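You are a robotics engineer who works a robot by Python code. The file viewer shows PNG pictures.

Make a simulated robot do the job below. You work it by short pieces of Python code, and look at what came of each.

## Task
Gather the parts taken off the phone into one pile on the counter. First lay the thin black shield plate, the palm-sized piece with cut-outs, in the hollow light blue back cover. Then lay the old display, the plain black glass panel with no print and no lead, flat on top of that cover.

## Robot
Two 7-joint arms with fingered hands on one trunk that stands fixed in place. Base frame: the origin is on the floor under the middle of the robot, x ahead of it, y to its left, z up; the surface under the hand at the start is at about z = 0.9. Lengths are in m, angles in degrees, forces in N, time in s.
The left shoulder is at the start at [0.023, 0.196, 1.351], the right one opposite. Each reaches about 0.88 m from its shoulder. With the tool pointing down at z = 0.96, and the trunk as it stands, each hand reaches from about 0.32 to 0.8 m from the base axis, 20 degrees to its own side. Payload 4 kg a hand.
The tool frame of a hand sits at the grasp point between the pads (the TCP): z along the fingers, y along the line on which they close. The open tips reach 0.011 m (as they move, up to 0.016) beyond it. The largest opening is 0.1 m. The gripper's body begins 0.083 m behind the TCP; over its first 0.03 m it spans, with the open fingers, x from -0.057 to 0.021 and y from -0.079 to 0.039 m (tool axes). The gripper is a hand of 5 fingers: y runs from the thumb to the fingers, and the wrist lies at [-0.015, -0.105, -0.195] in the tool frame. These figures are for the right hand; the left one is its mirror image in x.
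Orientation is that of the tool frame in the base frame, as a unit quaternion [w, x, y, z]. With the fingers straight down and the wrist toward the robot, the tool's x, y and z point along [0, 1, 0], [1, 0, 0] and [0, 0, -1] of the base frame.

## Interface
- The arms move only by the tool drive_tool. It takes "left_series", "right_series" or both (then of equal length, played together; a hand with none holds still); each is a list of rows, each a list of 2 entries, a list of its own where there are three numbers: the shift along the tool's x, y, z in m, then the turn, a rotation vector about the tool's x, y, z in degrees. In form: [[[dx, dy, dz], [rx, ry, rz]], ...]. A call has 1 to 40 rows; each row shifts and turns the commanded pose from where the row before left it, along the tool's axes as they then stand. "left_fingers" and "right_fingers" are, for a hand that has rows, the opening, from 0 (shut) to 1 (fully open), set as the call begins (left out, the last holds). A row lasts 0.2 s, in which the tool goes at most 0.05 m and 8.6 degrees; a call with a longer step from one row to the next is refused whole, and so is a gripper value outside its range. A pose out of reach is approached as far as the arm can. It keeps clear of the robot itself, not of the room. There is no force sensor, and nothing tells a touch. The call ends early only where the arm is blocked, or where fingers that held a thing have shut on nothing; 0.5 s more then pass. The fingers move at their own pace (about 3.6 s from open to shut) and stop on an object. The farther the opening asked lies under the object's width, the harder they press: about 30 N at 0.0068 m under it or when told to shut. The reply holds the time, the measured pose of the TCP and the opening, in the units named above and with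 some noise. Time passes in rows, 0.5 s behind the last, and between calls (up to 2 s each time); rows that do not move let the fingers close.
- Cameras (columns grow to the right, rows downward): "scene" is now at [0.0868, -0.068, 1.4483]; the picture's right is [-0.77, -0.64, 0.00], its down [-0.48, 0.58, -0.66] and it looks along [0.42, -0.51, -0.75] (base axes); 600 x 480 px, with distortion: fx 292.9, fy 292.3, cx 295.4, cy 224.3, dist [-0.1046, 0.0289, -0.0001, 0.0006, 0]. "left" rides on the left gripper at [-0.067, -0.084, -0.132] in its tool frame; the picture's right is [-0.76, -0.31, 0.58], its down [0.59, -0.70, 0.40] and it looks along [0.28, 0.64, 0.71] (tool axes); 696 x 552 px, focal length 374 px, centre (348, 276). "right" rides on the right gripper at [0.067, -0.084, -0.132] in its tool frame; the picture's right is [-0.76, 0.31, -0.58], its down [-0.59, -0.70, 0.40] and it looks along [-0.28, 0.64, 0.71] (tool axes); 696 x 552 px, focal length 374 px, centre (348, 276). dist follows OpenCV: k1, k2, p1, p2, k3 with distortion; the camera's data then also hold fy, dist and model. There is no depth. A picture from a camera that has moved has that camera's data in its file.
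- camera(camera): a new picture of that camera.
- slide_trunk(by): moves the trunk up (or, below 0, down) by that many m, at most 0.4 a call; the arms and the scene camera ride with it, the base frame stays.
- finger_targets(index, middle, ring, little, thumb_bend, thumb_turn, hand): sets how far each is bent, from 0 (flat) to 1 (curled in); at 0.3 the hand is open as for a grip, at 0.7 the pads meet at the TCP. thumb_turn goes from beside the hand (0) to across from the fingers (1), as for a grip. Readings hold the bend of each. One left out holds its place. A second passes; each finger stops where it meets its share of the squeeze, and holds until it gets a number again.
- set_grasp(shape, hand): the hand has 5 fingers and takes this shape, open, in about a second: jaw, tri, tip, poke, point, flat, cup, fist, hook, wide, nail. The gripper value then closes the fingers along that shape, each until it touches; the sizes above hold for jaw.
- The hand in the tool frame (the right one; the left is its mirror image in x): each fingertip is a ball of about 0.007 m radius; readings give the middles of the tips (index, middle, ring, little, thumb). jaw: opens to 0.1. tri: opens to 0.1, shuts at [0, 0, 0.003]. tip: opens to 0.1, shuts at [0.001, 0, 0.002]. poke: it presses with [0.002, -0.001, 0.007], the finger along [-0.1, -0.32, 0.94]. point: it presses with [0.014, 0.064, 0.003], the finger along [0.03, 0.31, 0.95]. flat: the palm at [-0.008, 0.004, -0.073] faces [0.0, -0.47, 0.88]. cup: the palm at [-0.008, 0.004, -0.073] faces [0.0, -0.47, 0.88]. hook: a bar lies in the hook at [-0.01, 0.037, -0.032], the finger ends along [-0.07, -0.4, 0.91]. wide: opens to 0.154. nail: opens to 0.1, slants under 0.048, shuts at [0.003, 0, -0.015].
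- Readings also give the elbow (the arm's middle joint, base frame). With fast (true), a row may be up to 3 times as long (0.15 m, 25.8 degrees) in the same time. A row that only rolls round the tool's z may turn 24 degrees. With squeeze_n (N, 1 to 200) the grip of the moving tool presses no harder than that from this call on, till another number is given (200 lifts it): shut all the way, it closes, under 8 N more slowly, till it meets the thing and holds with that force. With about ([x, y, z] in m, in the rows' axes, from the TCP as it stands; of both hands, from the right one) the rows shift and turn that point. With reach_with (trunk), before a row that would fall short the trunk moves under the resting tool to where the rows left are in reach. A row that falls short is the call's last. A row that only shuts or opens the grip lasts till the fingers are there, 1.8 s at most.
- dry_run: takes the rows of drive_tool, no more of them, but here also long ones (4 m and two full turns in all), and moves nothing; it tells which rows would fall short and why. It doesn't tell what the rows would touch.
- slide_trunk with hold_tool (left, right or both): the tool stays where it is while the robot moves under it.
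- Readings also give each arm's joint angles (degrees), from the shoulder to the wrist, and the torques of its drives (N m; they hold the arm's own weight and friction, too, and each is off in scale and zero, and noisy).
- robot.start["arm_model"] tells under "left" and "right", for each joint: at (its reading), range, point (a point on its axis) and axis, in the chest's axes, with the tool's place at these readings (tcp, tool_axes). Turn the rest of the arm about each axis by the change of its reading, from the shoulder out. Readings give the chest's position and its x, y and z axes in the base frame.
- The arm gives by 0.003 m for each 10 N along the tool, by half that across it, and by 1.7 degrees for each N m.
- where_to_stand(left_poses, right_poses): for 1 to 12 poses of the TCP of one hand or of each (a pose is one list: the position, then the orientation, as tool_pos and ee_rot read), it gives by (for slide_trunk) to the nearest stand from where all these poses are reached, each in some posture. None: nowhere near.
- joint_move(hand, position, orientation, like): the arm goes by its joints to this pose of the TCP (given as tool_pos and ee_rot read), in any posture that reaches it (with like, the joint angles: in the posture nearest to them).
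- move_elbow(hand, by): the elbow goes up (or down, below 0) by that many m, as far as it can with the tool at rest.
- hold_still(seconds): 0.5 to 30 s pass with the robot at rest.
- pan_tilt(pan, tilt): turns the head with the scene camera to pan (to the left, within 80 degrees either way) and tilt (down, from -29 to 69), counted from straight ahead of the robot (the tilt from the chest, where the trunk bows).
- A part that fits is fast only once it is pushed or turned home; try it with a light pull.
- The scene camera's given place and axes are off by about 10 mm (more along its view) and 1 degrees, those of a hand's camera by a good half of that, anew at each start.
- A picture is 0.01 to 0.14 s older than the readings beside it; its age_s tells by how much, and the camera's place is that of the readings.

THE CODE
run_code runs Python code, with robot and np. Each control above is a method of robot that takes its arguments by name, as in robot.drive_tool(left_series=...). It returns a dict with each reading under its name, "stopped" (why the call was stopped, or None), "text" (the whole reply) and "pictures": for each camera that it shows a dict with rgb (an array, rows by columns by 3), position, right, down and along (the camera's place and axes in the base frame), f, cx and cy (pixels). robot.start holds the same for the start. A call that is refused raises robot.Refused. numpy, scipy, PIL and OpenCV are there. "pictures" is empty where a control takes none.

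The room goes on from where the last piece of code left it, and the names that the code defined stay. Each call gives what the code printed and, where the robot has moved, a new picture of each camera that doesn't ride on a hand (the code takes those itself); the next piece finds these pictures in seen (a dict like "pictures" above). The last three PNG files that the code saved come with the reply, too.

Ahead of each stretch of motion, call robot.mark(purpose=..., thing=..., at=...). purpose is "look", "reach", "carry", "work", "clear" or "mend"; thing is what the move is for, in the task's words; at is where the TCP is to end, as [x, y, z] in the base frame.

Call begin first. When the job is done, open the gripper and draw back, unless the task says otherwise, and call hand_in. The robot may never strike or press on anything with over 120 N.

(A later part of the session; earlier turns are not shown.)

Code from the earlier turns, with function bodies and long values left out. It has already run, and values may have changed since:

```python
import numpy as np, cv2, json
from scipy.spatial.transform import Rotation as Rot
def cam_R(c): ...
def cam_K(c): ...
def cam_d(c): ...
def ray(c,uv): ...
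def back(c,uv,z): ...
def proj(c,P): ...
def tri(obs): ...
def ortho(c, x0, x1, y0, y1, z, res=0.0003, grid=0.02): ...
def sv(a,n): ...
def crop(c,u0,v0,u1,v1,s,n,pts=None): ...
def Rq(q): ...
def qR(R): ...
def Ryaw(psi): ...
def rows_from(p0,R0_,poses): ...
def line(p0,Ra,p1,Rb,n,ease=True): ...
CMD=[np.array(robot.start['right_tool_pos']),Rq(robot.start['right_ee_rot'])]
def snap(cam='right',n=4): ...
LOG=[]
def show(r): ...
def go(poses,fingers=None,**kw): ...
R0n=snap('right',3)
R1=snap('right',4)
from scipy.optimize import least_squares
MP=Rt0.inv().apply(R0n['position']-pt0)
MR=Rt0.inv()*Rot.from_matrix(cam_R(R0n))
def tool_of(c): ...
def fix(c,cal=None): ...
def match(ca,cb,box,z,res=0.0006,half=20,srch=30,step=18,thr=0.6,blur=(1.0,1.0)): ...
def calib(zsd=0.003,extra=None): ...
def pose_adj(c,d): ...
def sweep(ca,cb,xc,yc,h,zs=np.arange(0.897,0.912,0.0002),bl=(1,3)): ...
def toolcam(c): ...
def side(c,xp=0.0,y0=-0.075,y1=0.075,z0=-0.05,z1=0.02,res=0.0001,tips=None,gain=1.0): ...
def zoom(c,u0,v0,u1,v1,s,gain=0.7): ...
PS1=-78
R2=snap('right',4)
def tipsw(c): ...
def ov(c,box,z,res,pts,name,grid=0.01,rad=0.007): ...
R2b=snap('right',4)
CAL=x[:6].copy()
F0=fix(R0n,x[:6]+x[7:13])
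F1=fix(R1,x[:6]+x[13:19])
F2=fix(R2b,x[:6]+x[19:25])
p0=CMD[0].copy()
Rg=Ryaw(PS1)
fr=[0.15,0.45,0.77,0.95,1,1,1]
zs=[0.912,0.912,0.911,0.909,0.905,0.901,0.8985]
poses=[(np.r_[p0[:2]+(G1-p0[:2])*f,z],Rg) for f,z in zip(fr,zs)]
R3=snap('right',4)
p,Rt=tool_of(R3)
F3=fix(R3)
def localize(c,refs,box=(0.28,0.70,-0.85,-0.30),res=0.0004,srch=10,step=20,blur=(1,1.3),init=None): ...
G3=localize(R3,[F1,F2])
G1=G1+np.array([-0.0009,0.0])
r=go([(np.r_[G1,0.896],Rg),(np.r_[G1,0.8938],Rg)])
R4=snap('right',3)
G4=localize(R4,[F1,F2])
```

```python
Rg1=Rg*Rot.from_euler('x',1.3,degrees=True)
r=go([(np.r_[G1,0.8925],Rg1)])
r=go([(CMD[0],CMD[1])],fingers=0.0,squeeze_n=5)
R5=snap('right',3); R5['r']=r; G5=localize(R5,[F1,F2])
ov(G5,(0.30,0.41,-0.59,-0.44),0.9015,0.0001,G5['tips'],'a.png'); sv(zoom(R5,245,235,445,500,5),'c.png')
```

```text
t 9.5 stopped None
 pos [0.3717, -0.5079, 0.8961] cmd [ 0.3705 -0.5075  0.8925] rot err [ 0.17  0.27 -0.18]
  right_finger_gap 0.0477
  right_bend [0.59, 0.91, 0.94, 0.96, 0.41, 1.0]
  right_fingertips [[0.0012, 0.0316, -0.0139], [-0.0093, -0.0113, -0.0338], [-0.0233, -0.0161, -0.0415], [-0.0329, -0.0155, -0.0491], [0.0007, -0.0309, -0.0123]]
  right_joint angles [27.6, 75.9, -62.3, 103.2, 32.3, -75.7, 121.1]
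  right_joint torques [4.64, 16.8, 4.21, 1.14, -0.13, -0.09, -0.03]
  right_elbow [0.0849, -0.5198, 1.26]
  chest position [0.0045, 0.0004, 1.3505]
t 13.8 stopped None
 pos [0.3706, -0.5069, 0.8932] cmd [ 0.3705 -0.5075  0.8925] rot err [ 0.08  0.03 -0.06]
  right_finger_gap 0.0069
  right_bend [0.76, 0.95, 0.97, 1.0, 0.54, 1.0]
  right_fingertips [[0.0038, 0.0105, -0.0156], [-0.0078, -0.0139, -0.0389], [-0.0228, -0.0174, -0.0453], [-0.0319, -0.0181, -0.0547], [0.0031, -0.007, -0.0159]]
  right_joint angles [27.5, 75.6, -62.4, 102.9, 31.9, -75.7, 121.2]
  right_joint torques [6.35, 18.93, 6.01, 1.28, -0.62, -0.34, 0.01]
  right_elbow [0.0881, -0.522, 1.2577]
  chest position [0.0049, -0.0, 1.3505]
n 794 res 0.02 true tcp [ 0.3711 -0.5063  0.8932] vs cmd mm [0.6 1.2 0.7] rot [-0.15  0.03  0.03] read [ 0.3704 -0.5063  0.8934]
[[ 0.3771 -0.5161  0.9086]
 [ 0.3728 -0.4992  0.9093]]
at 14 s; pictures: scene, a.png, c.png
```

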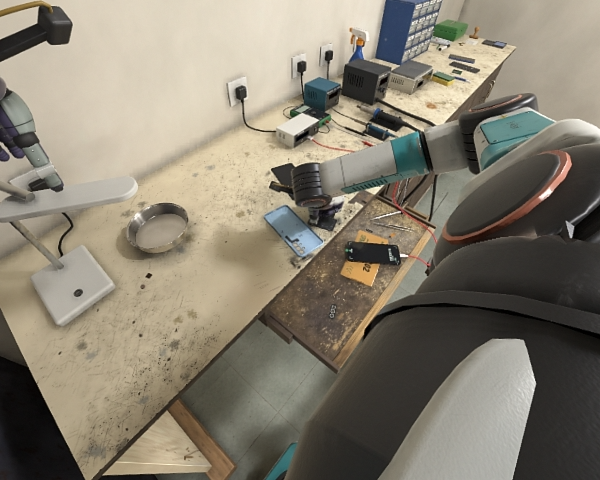

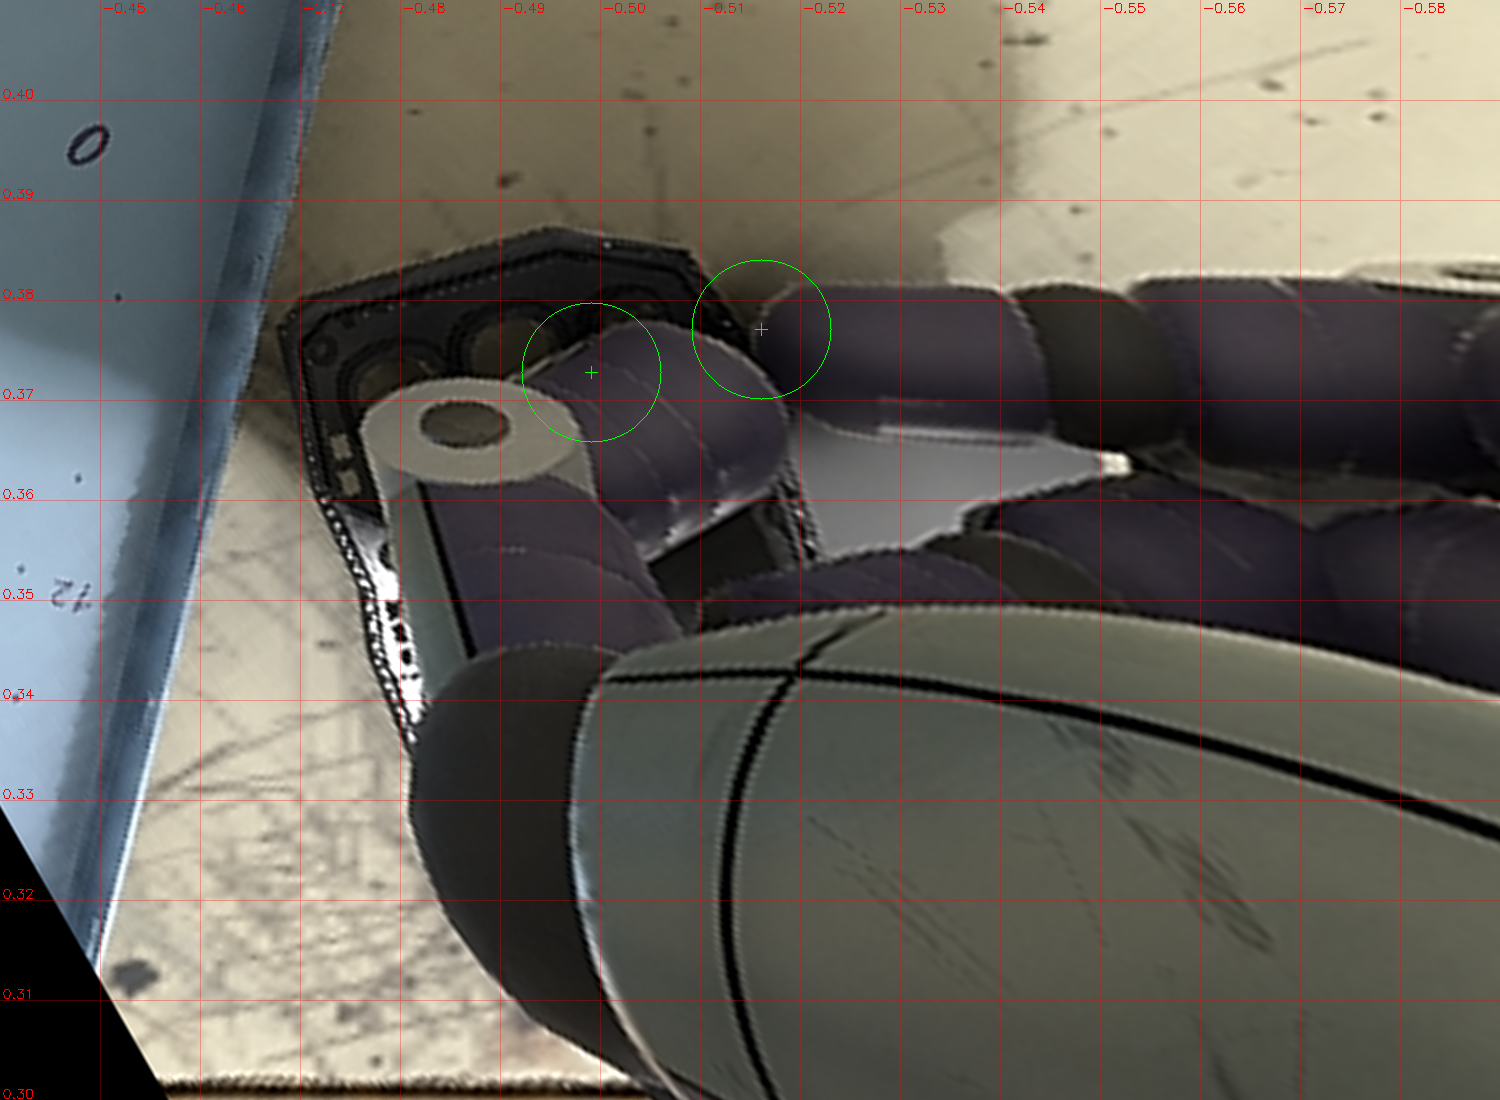

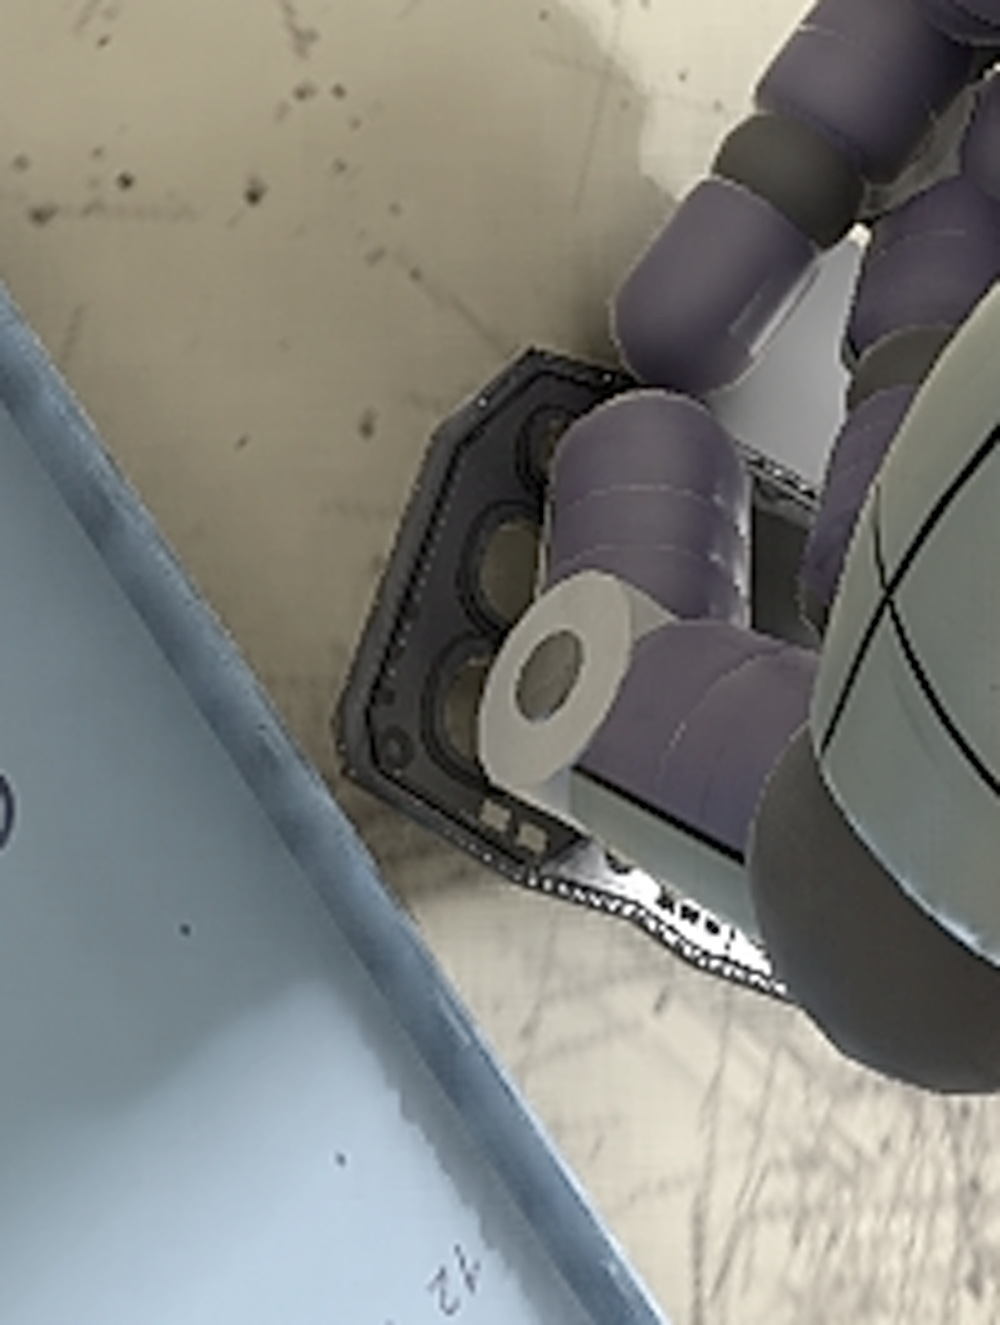

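```python
print(LOG[-1]['text'].split('right_tool_pos')[1])
def tback(uv,xp):
    d=toolcam(R1); v=ray(d,uv)[0]; return d['position']+v*((xp-d['position'][0])/v[0])
for nm,c,uv in [('R0n',R0n,(275+325/7-.5,415+280/7-.5)),('R1',R1,(300+(1022-770)/7-.5,375+492/7-.5)),('R3',R3,(335.1,432.1)),('R5',R5,(354.1,369.9))]:
    t=np.array(c['r']['right_fingertips'][4])
    for w in (0.008,0.010,0.012):
        j=tback(uv,w+t[0]); d=t-j; print(nm,w,np.round(j*1e3,1),'len',round(np.hypot(d[1],d[2])*1e3,1),'slant',round(np.degrees(np.arctan2(d[1],d[2])),1))
def ballpic(c,u0,v0,u1,v1,s):
    a=zoom(c,u0,v0,u1,v1,s).copy(); d=toolcam(c)
    for i in (0,1,4):
        t=np.array(c['r']['right_fingertips'][i]); uv=proj(d,t)[0]; rad=374.4*0.007/np.linalg.norm(t-d['position'])
        cv2.circle(a,(int((uv[0]-u0+.5)*s),int((uv[1]-v0+.5)*s)),int(rad*s),(0,255,0),1)
    return a
sv(np.concatenate([ballpic(c,300,240,430,470,4) for c in (R3,R4,R5)],1),'b.png')
sv(np.concatenate([ortho(c,0.29,0.49,-0.52,-0.38,0.9075,0.0002,0.01) for c in (G3,G5)],1),'a.png')
sv(R5['rgb'],'c.png')
```

```text
: [0.3706, -0.5069, 0.8932]
right_ee_rot: [-0.012, 0.994, 0.105, -0.001]
right_finger_gap: 0.0069
right_shape: nail
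right_bend: [0.76, 0.95, 0.97, 1.0, 0.54, 1.0]
right_fingertips: [[0.0038, 0.0105, -0.0156], [-0.0078, -0.0139, -0.0389], [-0.0228, -0.0174, -0.0453], [-0.0319, -0.0181, -0.0547], [0.0031, -0.007, -0.0159]]
right_joint angles: [27.5, 75.6, -62.4, 102.9, 31.9, -75.7, 121.2]
right_joint torques: [6.35, 18.93, 6.01, 1.28, -0.62, -0.34, 0.01]
right_elbow: [0.0881, -0.522, 1.2577]
right joints allow a turn about the tool's z of: [90.0, -70.0]
trunk travel left (down, up): [-0.548, 0.199]
chest position: [0.0049, -0.0, 1.3505]
chest axes: [[0.9999, -0.0001, -0.0114], [0.0001, 1.0, 0.0002], [0.0114, -0.0002, 0.9999]]
head pan, tilt: [-50.3, 48.7]
R0n 0.008 [  8.1 -58.2 -18.6] len 21.3 slant -0.4
R0n 0.01 [ 10.1 -59.3 -22.4] len 25.1 slant 2.2
R0n 0.012 [ 12.1 -60.4 -26.1] len 28.9 slant 4.1
R1 0.008 [  8.  -55.6 -25.2] len 25.6 slant 50.7
R1 0.01 [ 10.  -56.8 -28.7] len 28.8 slant 46.8
R1 0.012 [ 12.  -58.  -32.2] len 32.1 slant 43.7
R3 0.008 [  8.8 -51.9 -23.9] len 23.9 slant 60.5
R3 0.01 [ 10.8 -53.2 -27.5] len 26.9 slant 55.2
R3 0.012 [ 12.8 -54.6 -31.1] len 30.2 slant 51.1
R5 0.008 [ 11.1 -31.6 -26.7] len 26.9 slant 66.2
R5 0.01 [ 13.1 -33.8 -30.4] len 30.4 slant 61.6
R5 0.012 [ 15.1 -35.9 -34. ] len 34.1 slant 57.9
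at 14 s; pictures: b.png, a.png, c.png
```

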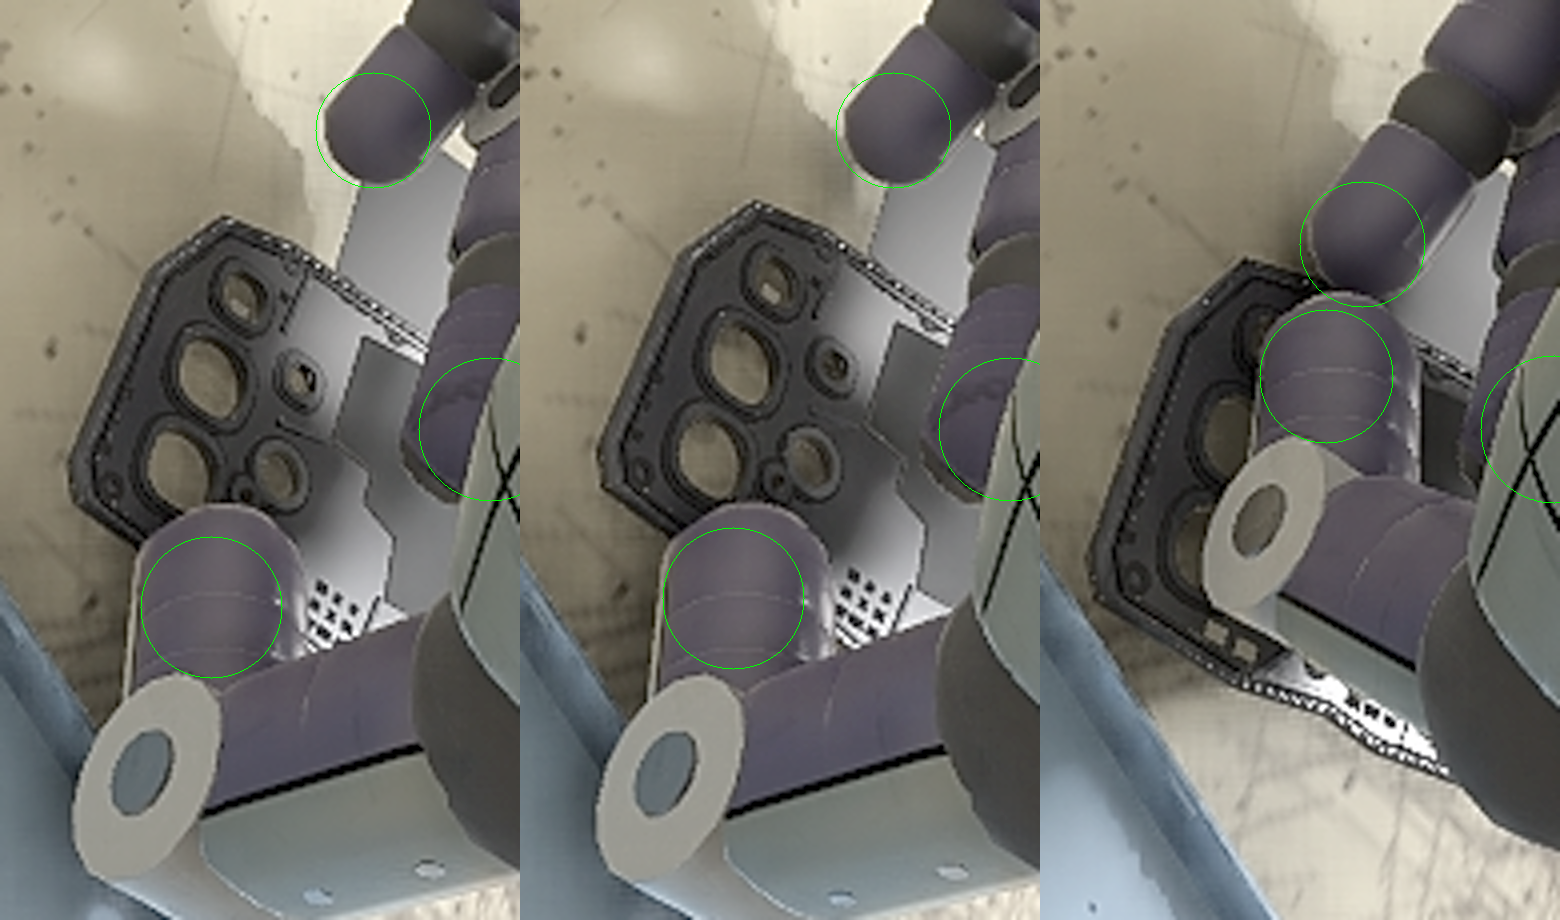

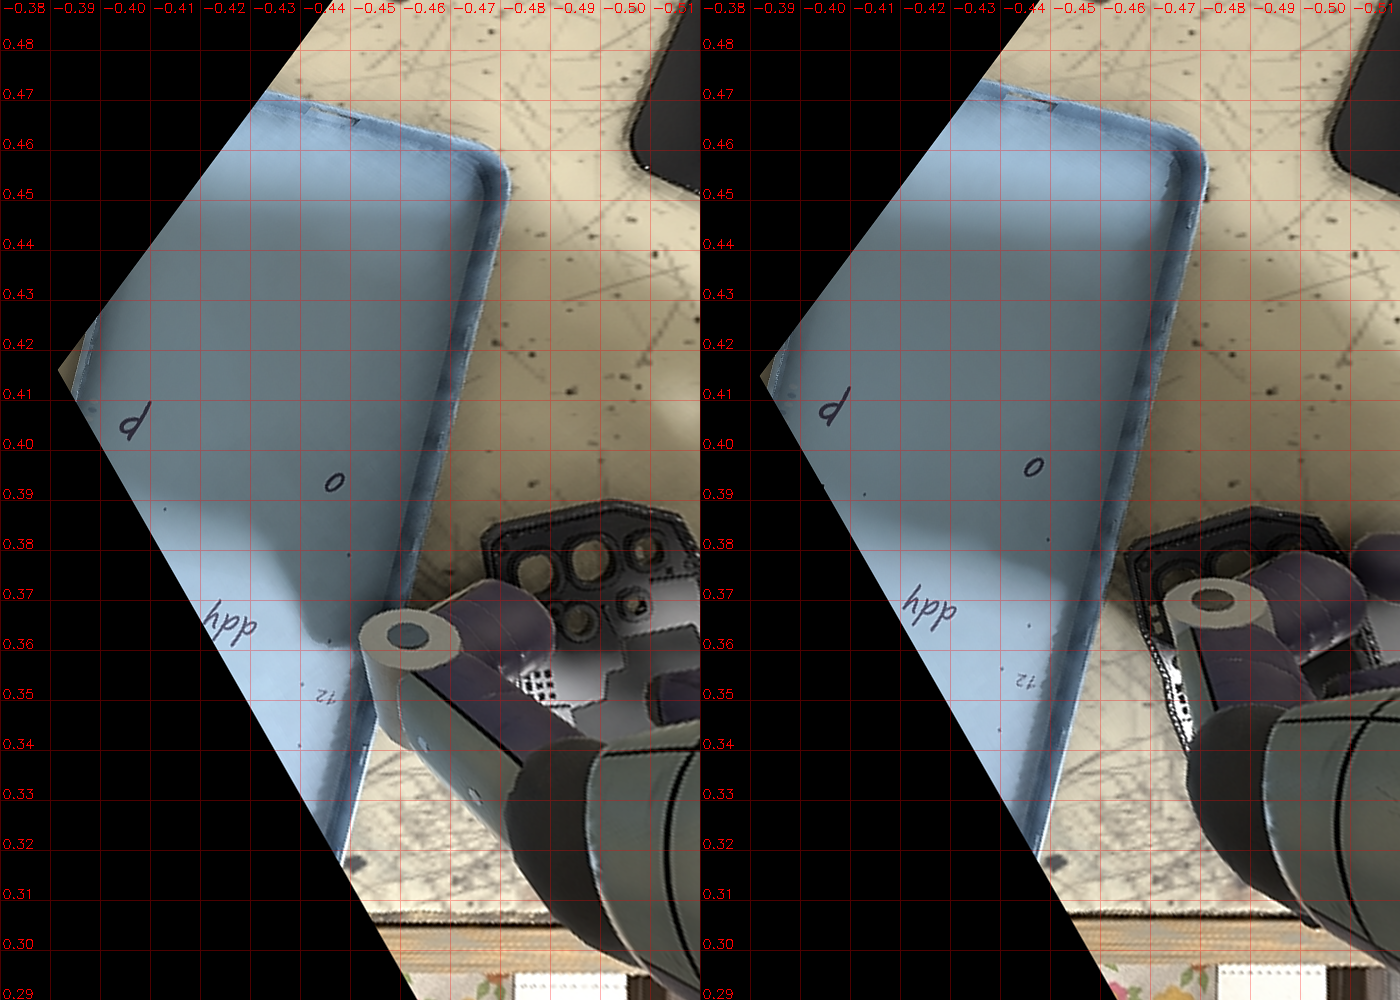

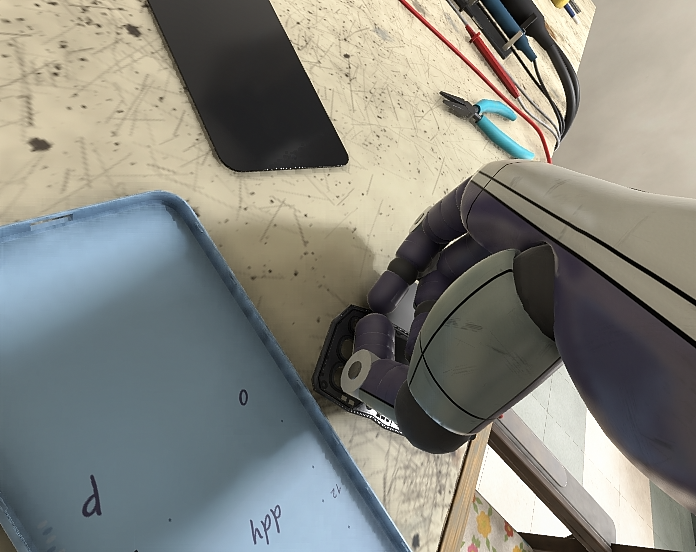

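```python
# plate outline as measured in F2 (ortho px -> world)
px=np.array([(403,292),(435,264),(682,211),(810,241),(862,320),(890,402),(1172,328),(1259,628),(1090,702),(945,728),(962,800),(935,850),(845,890),(620,945),(580,940),(545,890),(470,625),(465,555),(425,460)],float)
PL=np.c_[0.41-px[:,1]*1e-4,-0.44-px[:,0]*1e-4]
def fit2(A,B):
    a=A.mean(0);b=B.mean(0);H=(A-a).T@(B-b);th=np.arctan2(H[0,1]-H[1,0],H[0,0]+H[1,1]);R=np.array([[np.cos(th),-np.sin(th)],[np.sin(th),np.cos(th)]])
    print('rot',np.degrees(th),'res mm',np.round(((A-a)@R.T+b-B)*1e3,2).tolist()); return lambda P:(P-a)@R.T+b
q=np.array([(278,327),(305,297),(553,227),(690,251),(315,492),(368,645)],float)
T=fit2(PL[[0,1,2,3,18,16]],np.c_[0.41-q[:,1]*1e-4,-0.44-q[:,0]*1e-4]); PL5=T(PL)
ov(G5,(0.30,0.41,-0.59,-0.44),0.9015,0.0001,PL5,'a.png',rad=0)
ang=lambda a,b:np.degrees(np.arctan2(*(b-a)[::-1]))
print('edges',ang(PL5[1],PL5[2]),ang(PL5[13],PL5[12])); print(np.round(PL5,4))
def dark_rect(c,box,z,seed,thr=90):
    res=0.0001; o=ortho(c,*box,z,res,0); m=((o.astype(int).mean(2)<thr)&(o.sum(2)>0)).astype(np.uint8); m=cv2.morphologyEx(m,cv2.MORPH_OPEN,np.ones((41,41),np.uint8))
    n,l=cv2.connectedComponents(m); k=l[int((box[1]-seed[0])/res),int((box[3]-seed[1])/res)]; v,u=np.nonzero(l==k)
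    P=np.c_[box[1]-v*res,box[3]-u*res]; ce=P.mean(0); w,V=np.linalg.eigh(np.cov(P.T)); a=V[:,1]*np.sign(V[0,1]); b=np.array([-a[1],a[0]])
    s=(P-ce)@a; t=(P-ce)@b
    W=(np.abs(s)<0.05).sum()*res*res/0.1; Ln=(np.abs(t)<0.02).sum()*res*res/0.04
    print('centre',np.round(ce,4),'yaw',round(np.degrees(np.arctan2(a[1],a[0])),2),'L',round(Ln,4),'W',round(W,4)); return ce,np.degrees(np.arctan2(a[1],a[0])),Ln,W
dark_rect(F1,(0.42,0.62,-0.66,-0.5),0.902,(0.52,-0.575),100); dark_rect(F0,(0.42,0.615,-0.65,-0.5),0.902,(0.52,-0.575),130)
way=[((0.365,-0.505,0.92),Ryaw(-60)),((0.353,-0.50,0.92),Ryaw(17)),((0.353,-0.50,0.895),Ryaw(17)),((0.353,-0.50,0.94),Ryaw(17)),((0.39,-0.425,0.94),Ryaw(77)),((0.39,-0.425,0.905),Ryaw(77)),((0.39,-0.425,0.94),Ryaw(77)),((0.52,-0.575,0.94),Ryaw(67)),((0.52,-0.575,0.895),Ryaw(67)),((0.52,-0.575,0.94),Ryaw(67)),((0.39,-0.425,0.93),Ryaw(77))]
print(robot.dry_run(right_series=rows_from(*CMD,way))['text'])
way=way[:4]+[((0.39,-0.425,0.94),Ryaw(-103)),((0.39,-0.425,0.905),Ryaw(-103)),((0.39,-0.425,0.94),Ryaw(-103)),((0.52,-0.575,0.94),Ryaw(-113)),((0.52,-0.575,0.895),Ryaw(-113))]
print(robot.dry_run(right_series=rows_from(*CMD,way))['text'])
```

```text
rot 3.4923251876529657 res mm [[0.24, -0.25], [0.23, -0.57], [0.02, -0.1], [0.21, 0.64], [0.1, 0.24], [-0.79, 0.04]]
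edges -74.39707704469274 -72.77140650672462
[[ 0.3775 -0.468 ]
 [ 0.3805 -0.4711]
 [ 0.3873 -0.4954]
 [ 0.3851 -0.5084]
 [ 0.3775 -0.514 ]
 [ 0.3695 -0.5173]
 [ 0.3786 -0.545 ]
 [ 0.3492 -0.5555]
 [ 0.3408 -0.5391]
 [ 0.3373 -0.5248]
 [ 0.3302 -0.5269]
 [ 0.3251 -0.5245]
 [ 0.3205 -0.5158]
 [ 0.3137 -0.4937]
 [ 0.3139 -0.4897]
 [ 0.3187 -0.4859]
 [ 0.3447 -0.4768]
 [ 0.3517 -0.4758]
 [ 0.3609 -0.4713]]
centre [ 0.5187 -0.5749] yaw -23.9 L 0.1607 W 0.0744
centre [ 0.5186 -0.575 ] yaw -23.67 L 0.1605 W 0.0741
right hand would fall short: row 8, 9, 10 (row 8: the arm is stretched; short by 0.049 m and 2.0 degrees; another posture of the arm reaches the last pose; with reach_with the robot looks for a place from which the rows are in reach)
right fingertips at the last pose, as now bent (base frame): [[0.388, -0.415, 0.947], [0.395, -0.44, 0.966], [0.41, -0.447, 0.973], [0.418, -0.449, 0.982], [0.386, -0.432, 0.947]]
every row is in reach
right fingertips at the last pose, as now bent (base frame): [[0.52, -0.586, 0.911], [0.518, -0.56, 0.93], [0.505, -0.55, 0.937], [0.496, -0.547, 0.946], [0.525, -0.569, 0.911]]
at 14 s; pictures: scene, a.png
```

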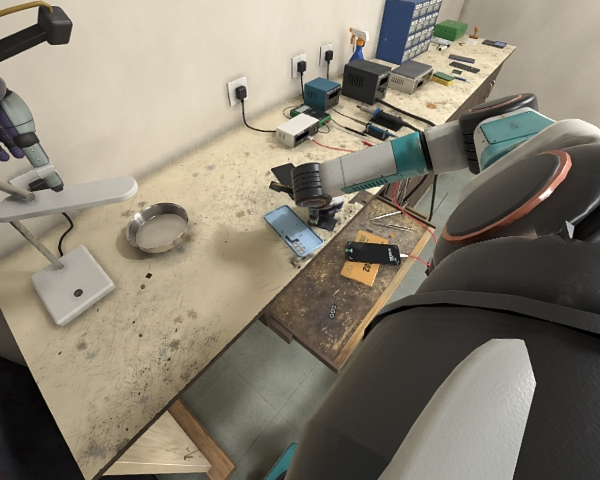

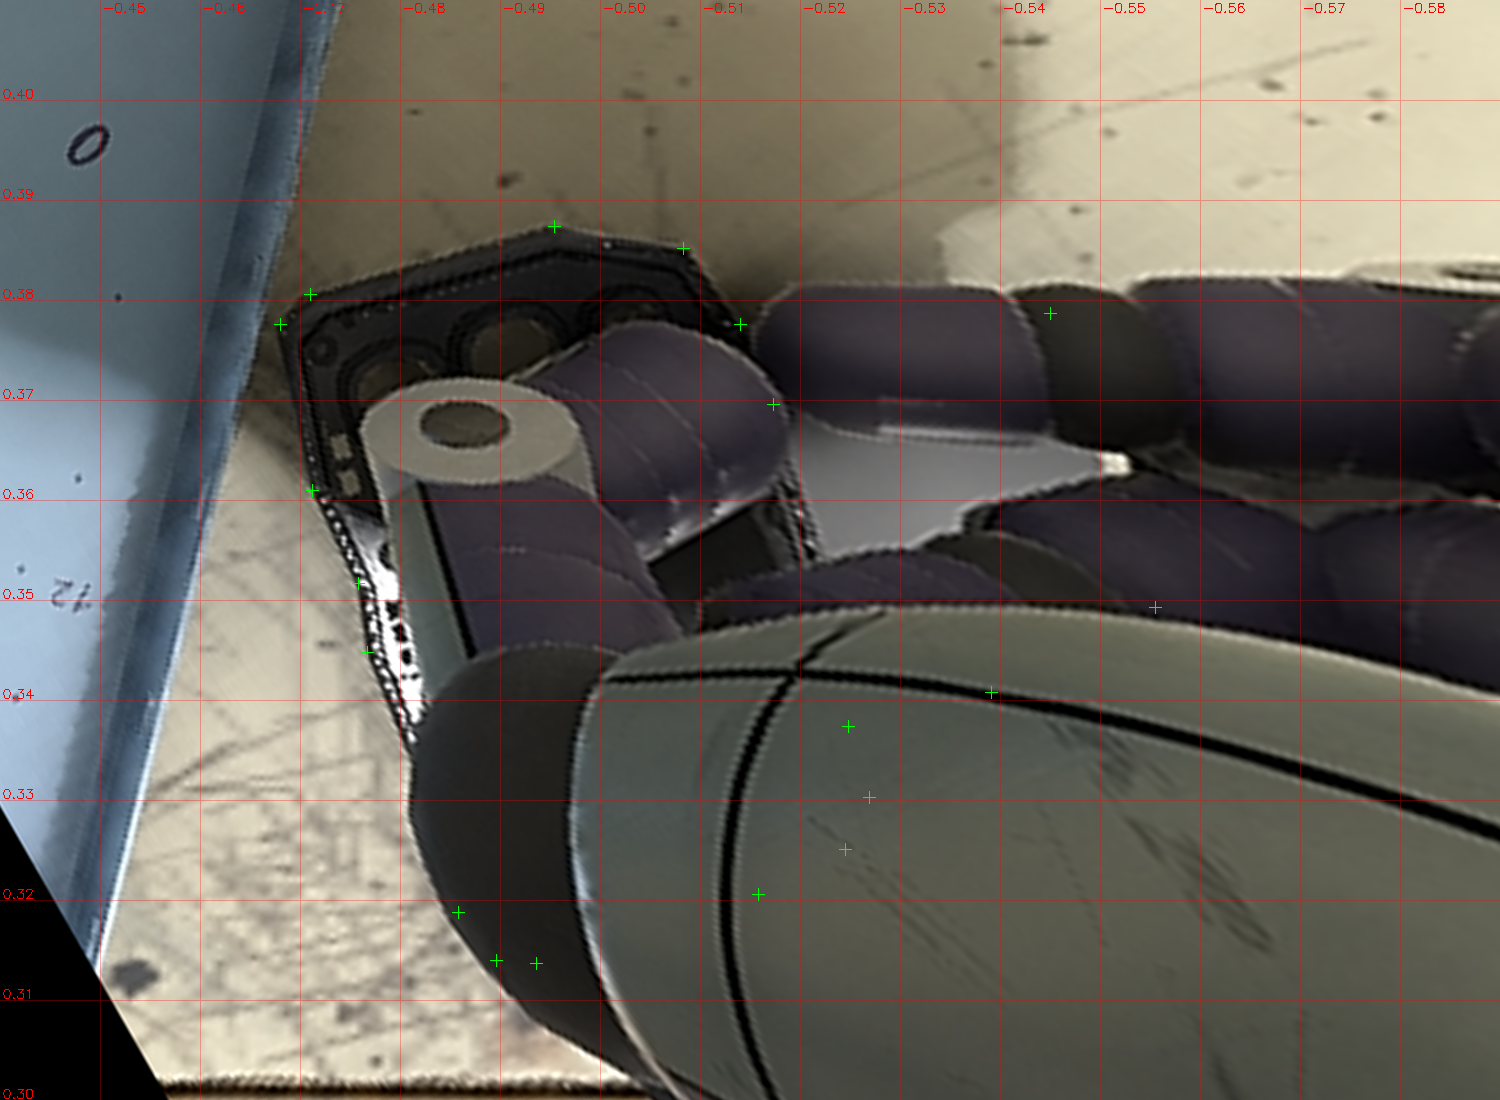

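```python
GD=np.array([0.3532,-0.5162]); RgD=Ryaw(-70.5)
robot.mark(purpose='mend',thing='shield plate',at=[GD[0],GD[1],0.903])
p0=CMD[0].copy(); Ra=CMD[1]; rv=(Ra.inv()*RgD).as_rotvec(); yv=Ra.apply([0,1,0])[:2]
fr=[0.0,0.03,0.12,0.27,0.45,0.63,0.78,0.9,0.97,1,1]; zs=[0.895,0.900,0.905,0.909,0.912,0.9135,0.914,0.914,0.914,0.9135,0.913]
q0=p0[:2]+yv*0.003
poses=[(np.r_[q0+(GD-q0)*f,z],Ra*Rot.from_rotvec(rv*f)) for f,z in zip(fr,zs)]
r=go(poses,fingers=0.76,squeeze_n=8)
R6=snap('right',3); R6['r']=r; G6=localize(R6,[F1,F2])
ov(G6,(0.30,0.41,-0.59,-0.44),0.9005,0.0001,G6['tips'],'a.png'); sv(ballpic(R6,225,235,445,500,5),'c.png')
```

```text
t 16.6 stopped None
 pos [0.3542, -0.5181, 0.9143] cmd [ 0.3532 -0.5162  0.913 ] rot err [-0.15  0.21 -0.08]
  right_finger_gap 0.0766
  right_bend [0.39, 0.91, 0.93, 0.96, 0.39, 0.99]
  right_fingertips [[0.0, 0.0453, 0.0017], [-0.0089, -0.0116, -0.0326], [-0.0238, -0.0153, -0.0394], [-0.033, -0.0164, -0.0493], [-0.0002, -0.046, 0.0035]]
  right_joint angles [25.3, 82.3, -63.0, 108.9, 29.2, -70.7, 119.4]
  right_joint torques [5.63, 19.45, 5.9, 0.85, -0.68, -0.3, -0.03]
  right_elbow [0.0652, -0.5328, 1.2918]
  chest position [0.0049, -0.0, 1.3505]
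n 1001 res 0.03 true tcp [ 0.354  -0.5155  0.914 ] vs cmd mm [0.8 0.7 1. ] rot [-0.25  0.09  0.16] read [ 0.3549 -0.5162  0.9141]
[[ 0.369  -0.5583  0.9125]
 [ 0.3386 -0.4722  0.9103]]
at 17 s; pictures: scene, a.png, c.png
```

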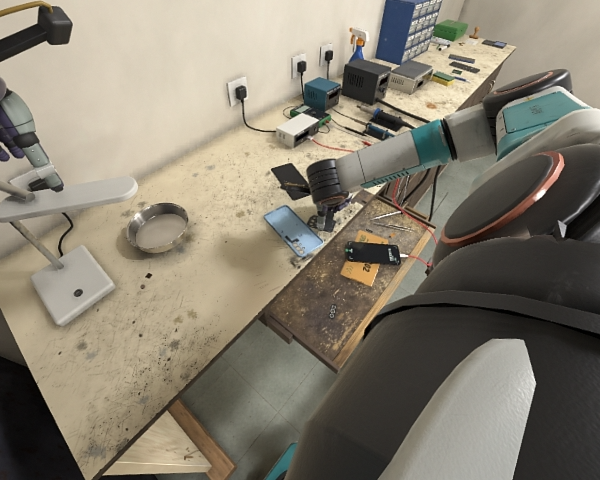

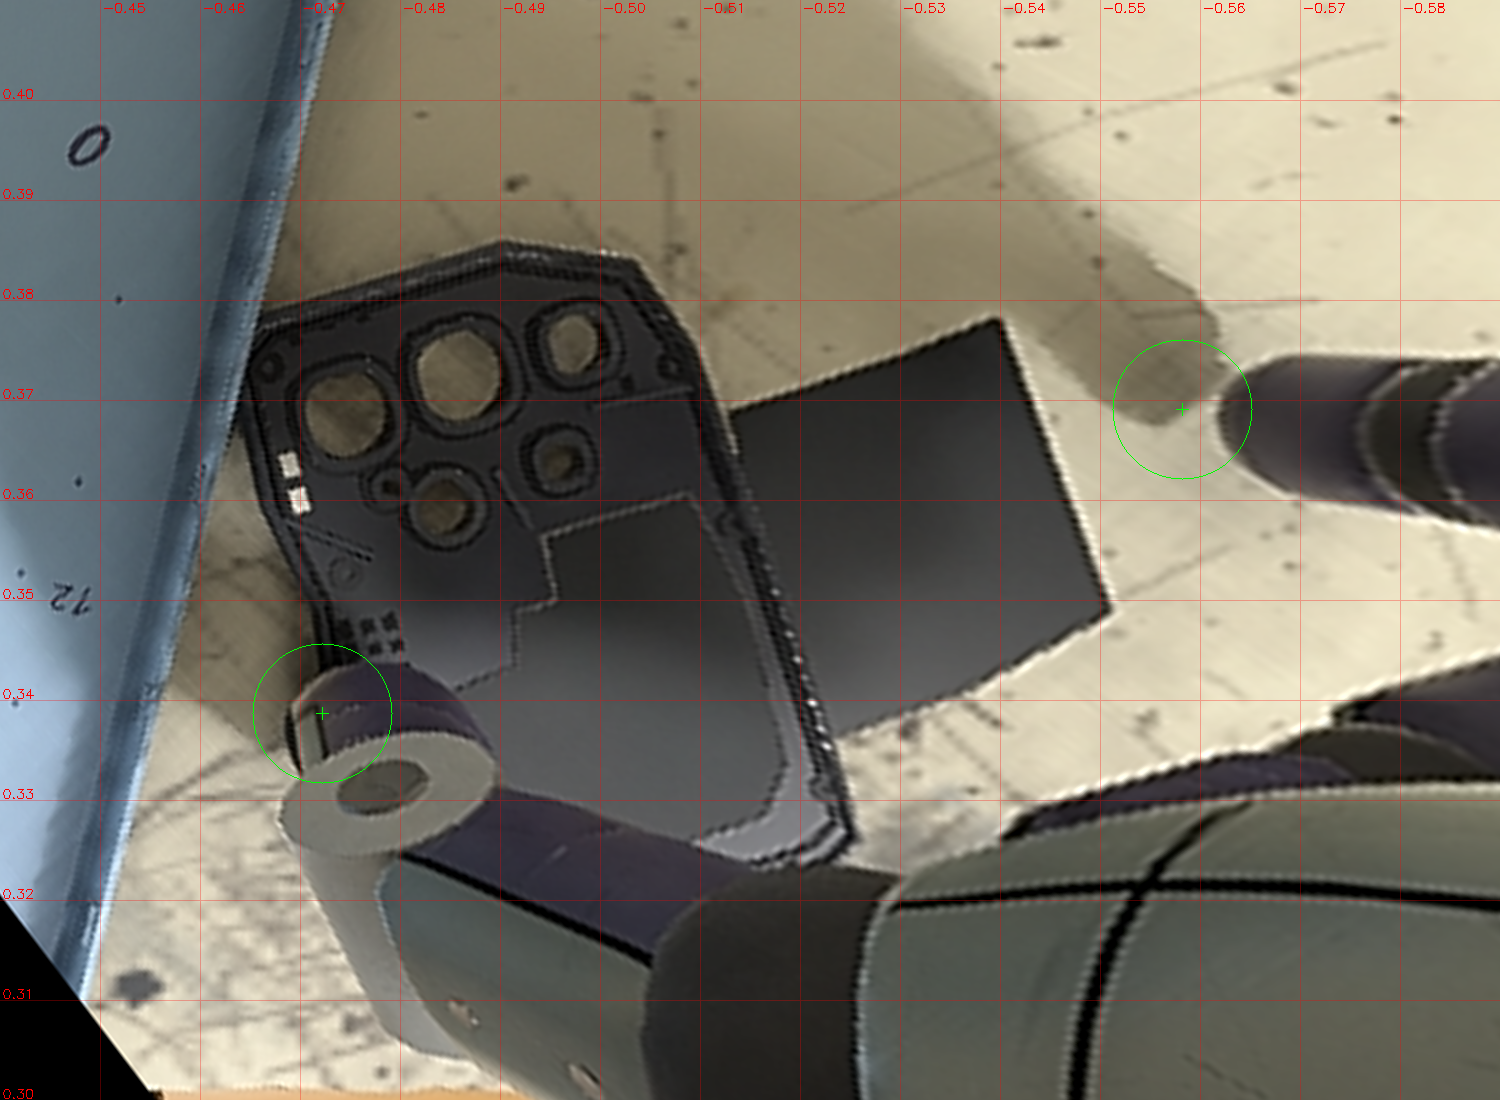

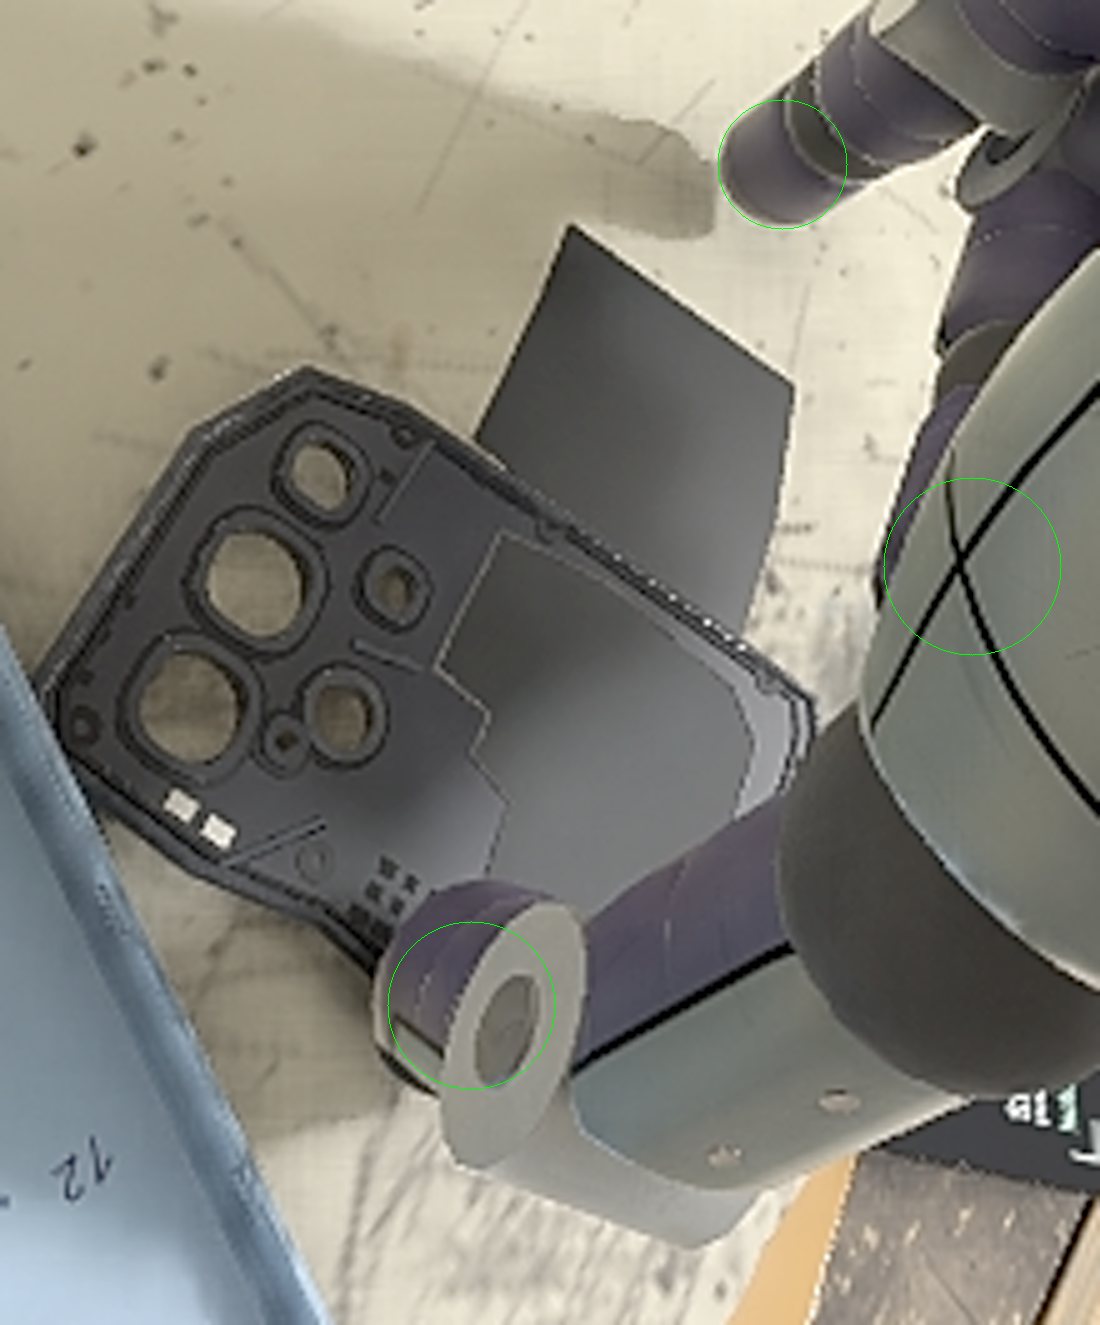

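```python
yv=RgD.apply([0,1,0])[:2]
GD=GD-yv*0.0062; RgD1=RgD*Rot.from_euler('x',1.0,degrees=True)
r=go(line(CMD[0],CMD[1],np.r_[GD,0.9105],RgD1,2),fingers=0.68)
R7=snap('right',3); R7['r']=r; G7=localize(R7,[F1,F2])
ov(G7,(0.30,0.41,-0.59,-0.44),0.9005,0.0001,G7['tips'],'a.png'); sv(ballpic(R7,225,235,445,500,5),'c.png')
```

```text
t 17.5 stopped None
 pos [0.3524, -0.5112, 0.9116] cmd [ 0.3511 -0.5104  0.9105] rot err [-0.15 -0.2   0.05]
  right_finger_gap 0.0699
  right_bend [0.47, 0.91, 0.93, 0.96, 0.41, 1.0]
  right_fingertips [[0.0002, 0.0382, 0.002], [-0.0094, -0.012, -0.0323], [-0.0235, -0.0158, -0.041], [-0.033, -0.0164, -0.0493], [0.0003, -0.0405, 0.0015]]
  right_joint angles [25.3, 81.8, -63.0, 109.2, 29.9, -71.1, 119.2]
  right_joint torques [5.71, 20.25, 5.9, 1.04, -0.63, -0.33, 0.0]
  right_elbow [0.0657, -0.5326, 1.2891]
  chest position [0.005, -0.0, 1.3505]
n 974 res 0.03 true tcp [ 0.3525 -0.5091  0.9113] vs cmd mm [1.3 1.3 0.8] rot [-0.39 -0.21  0.17] read [ 0.3535 -0.5089  0.9116]
[[ 0.3653 -0.5451  0.9089]
 [ 0.3393 -0.4708  0.9103]]
at 17 s; pictures: scene, a.png, c.png
```

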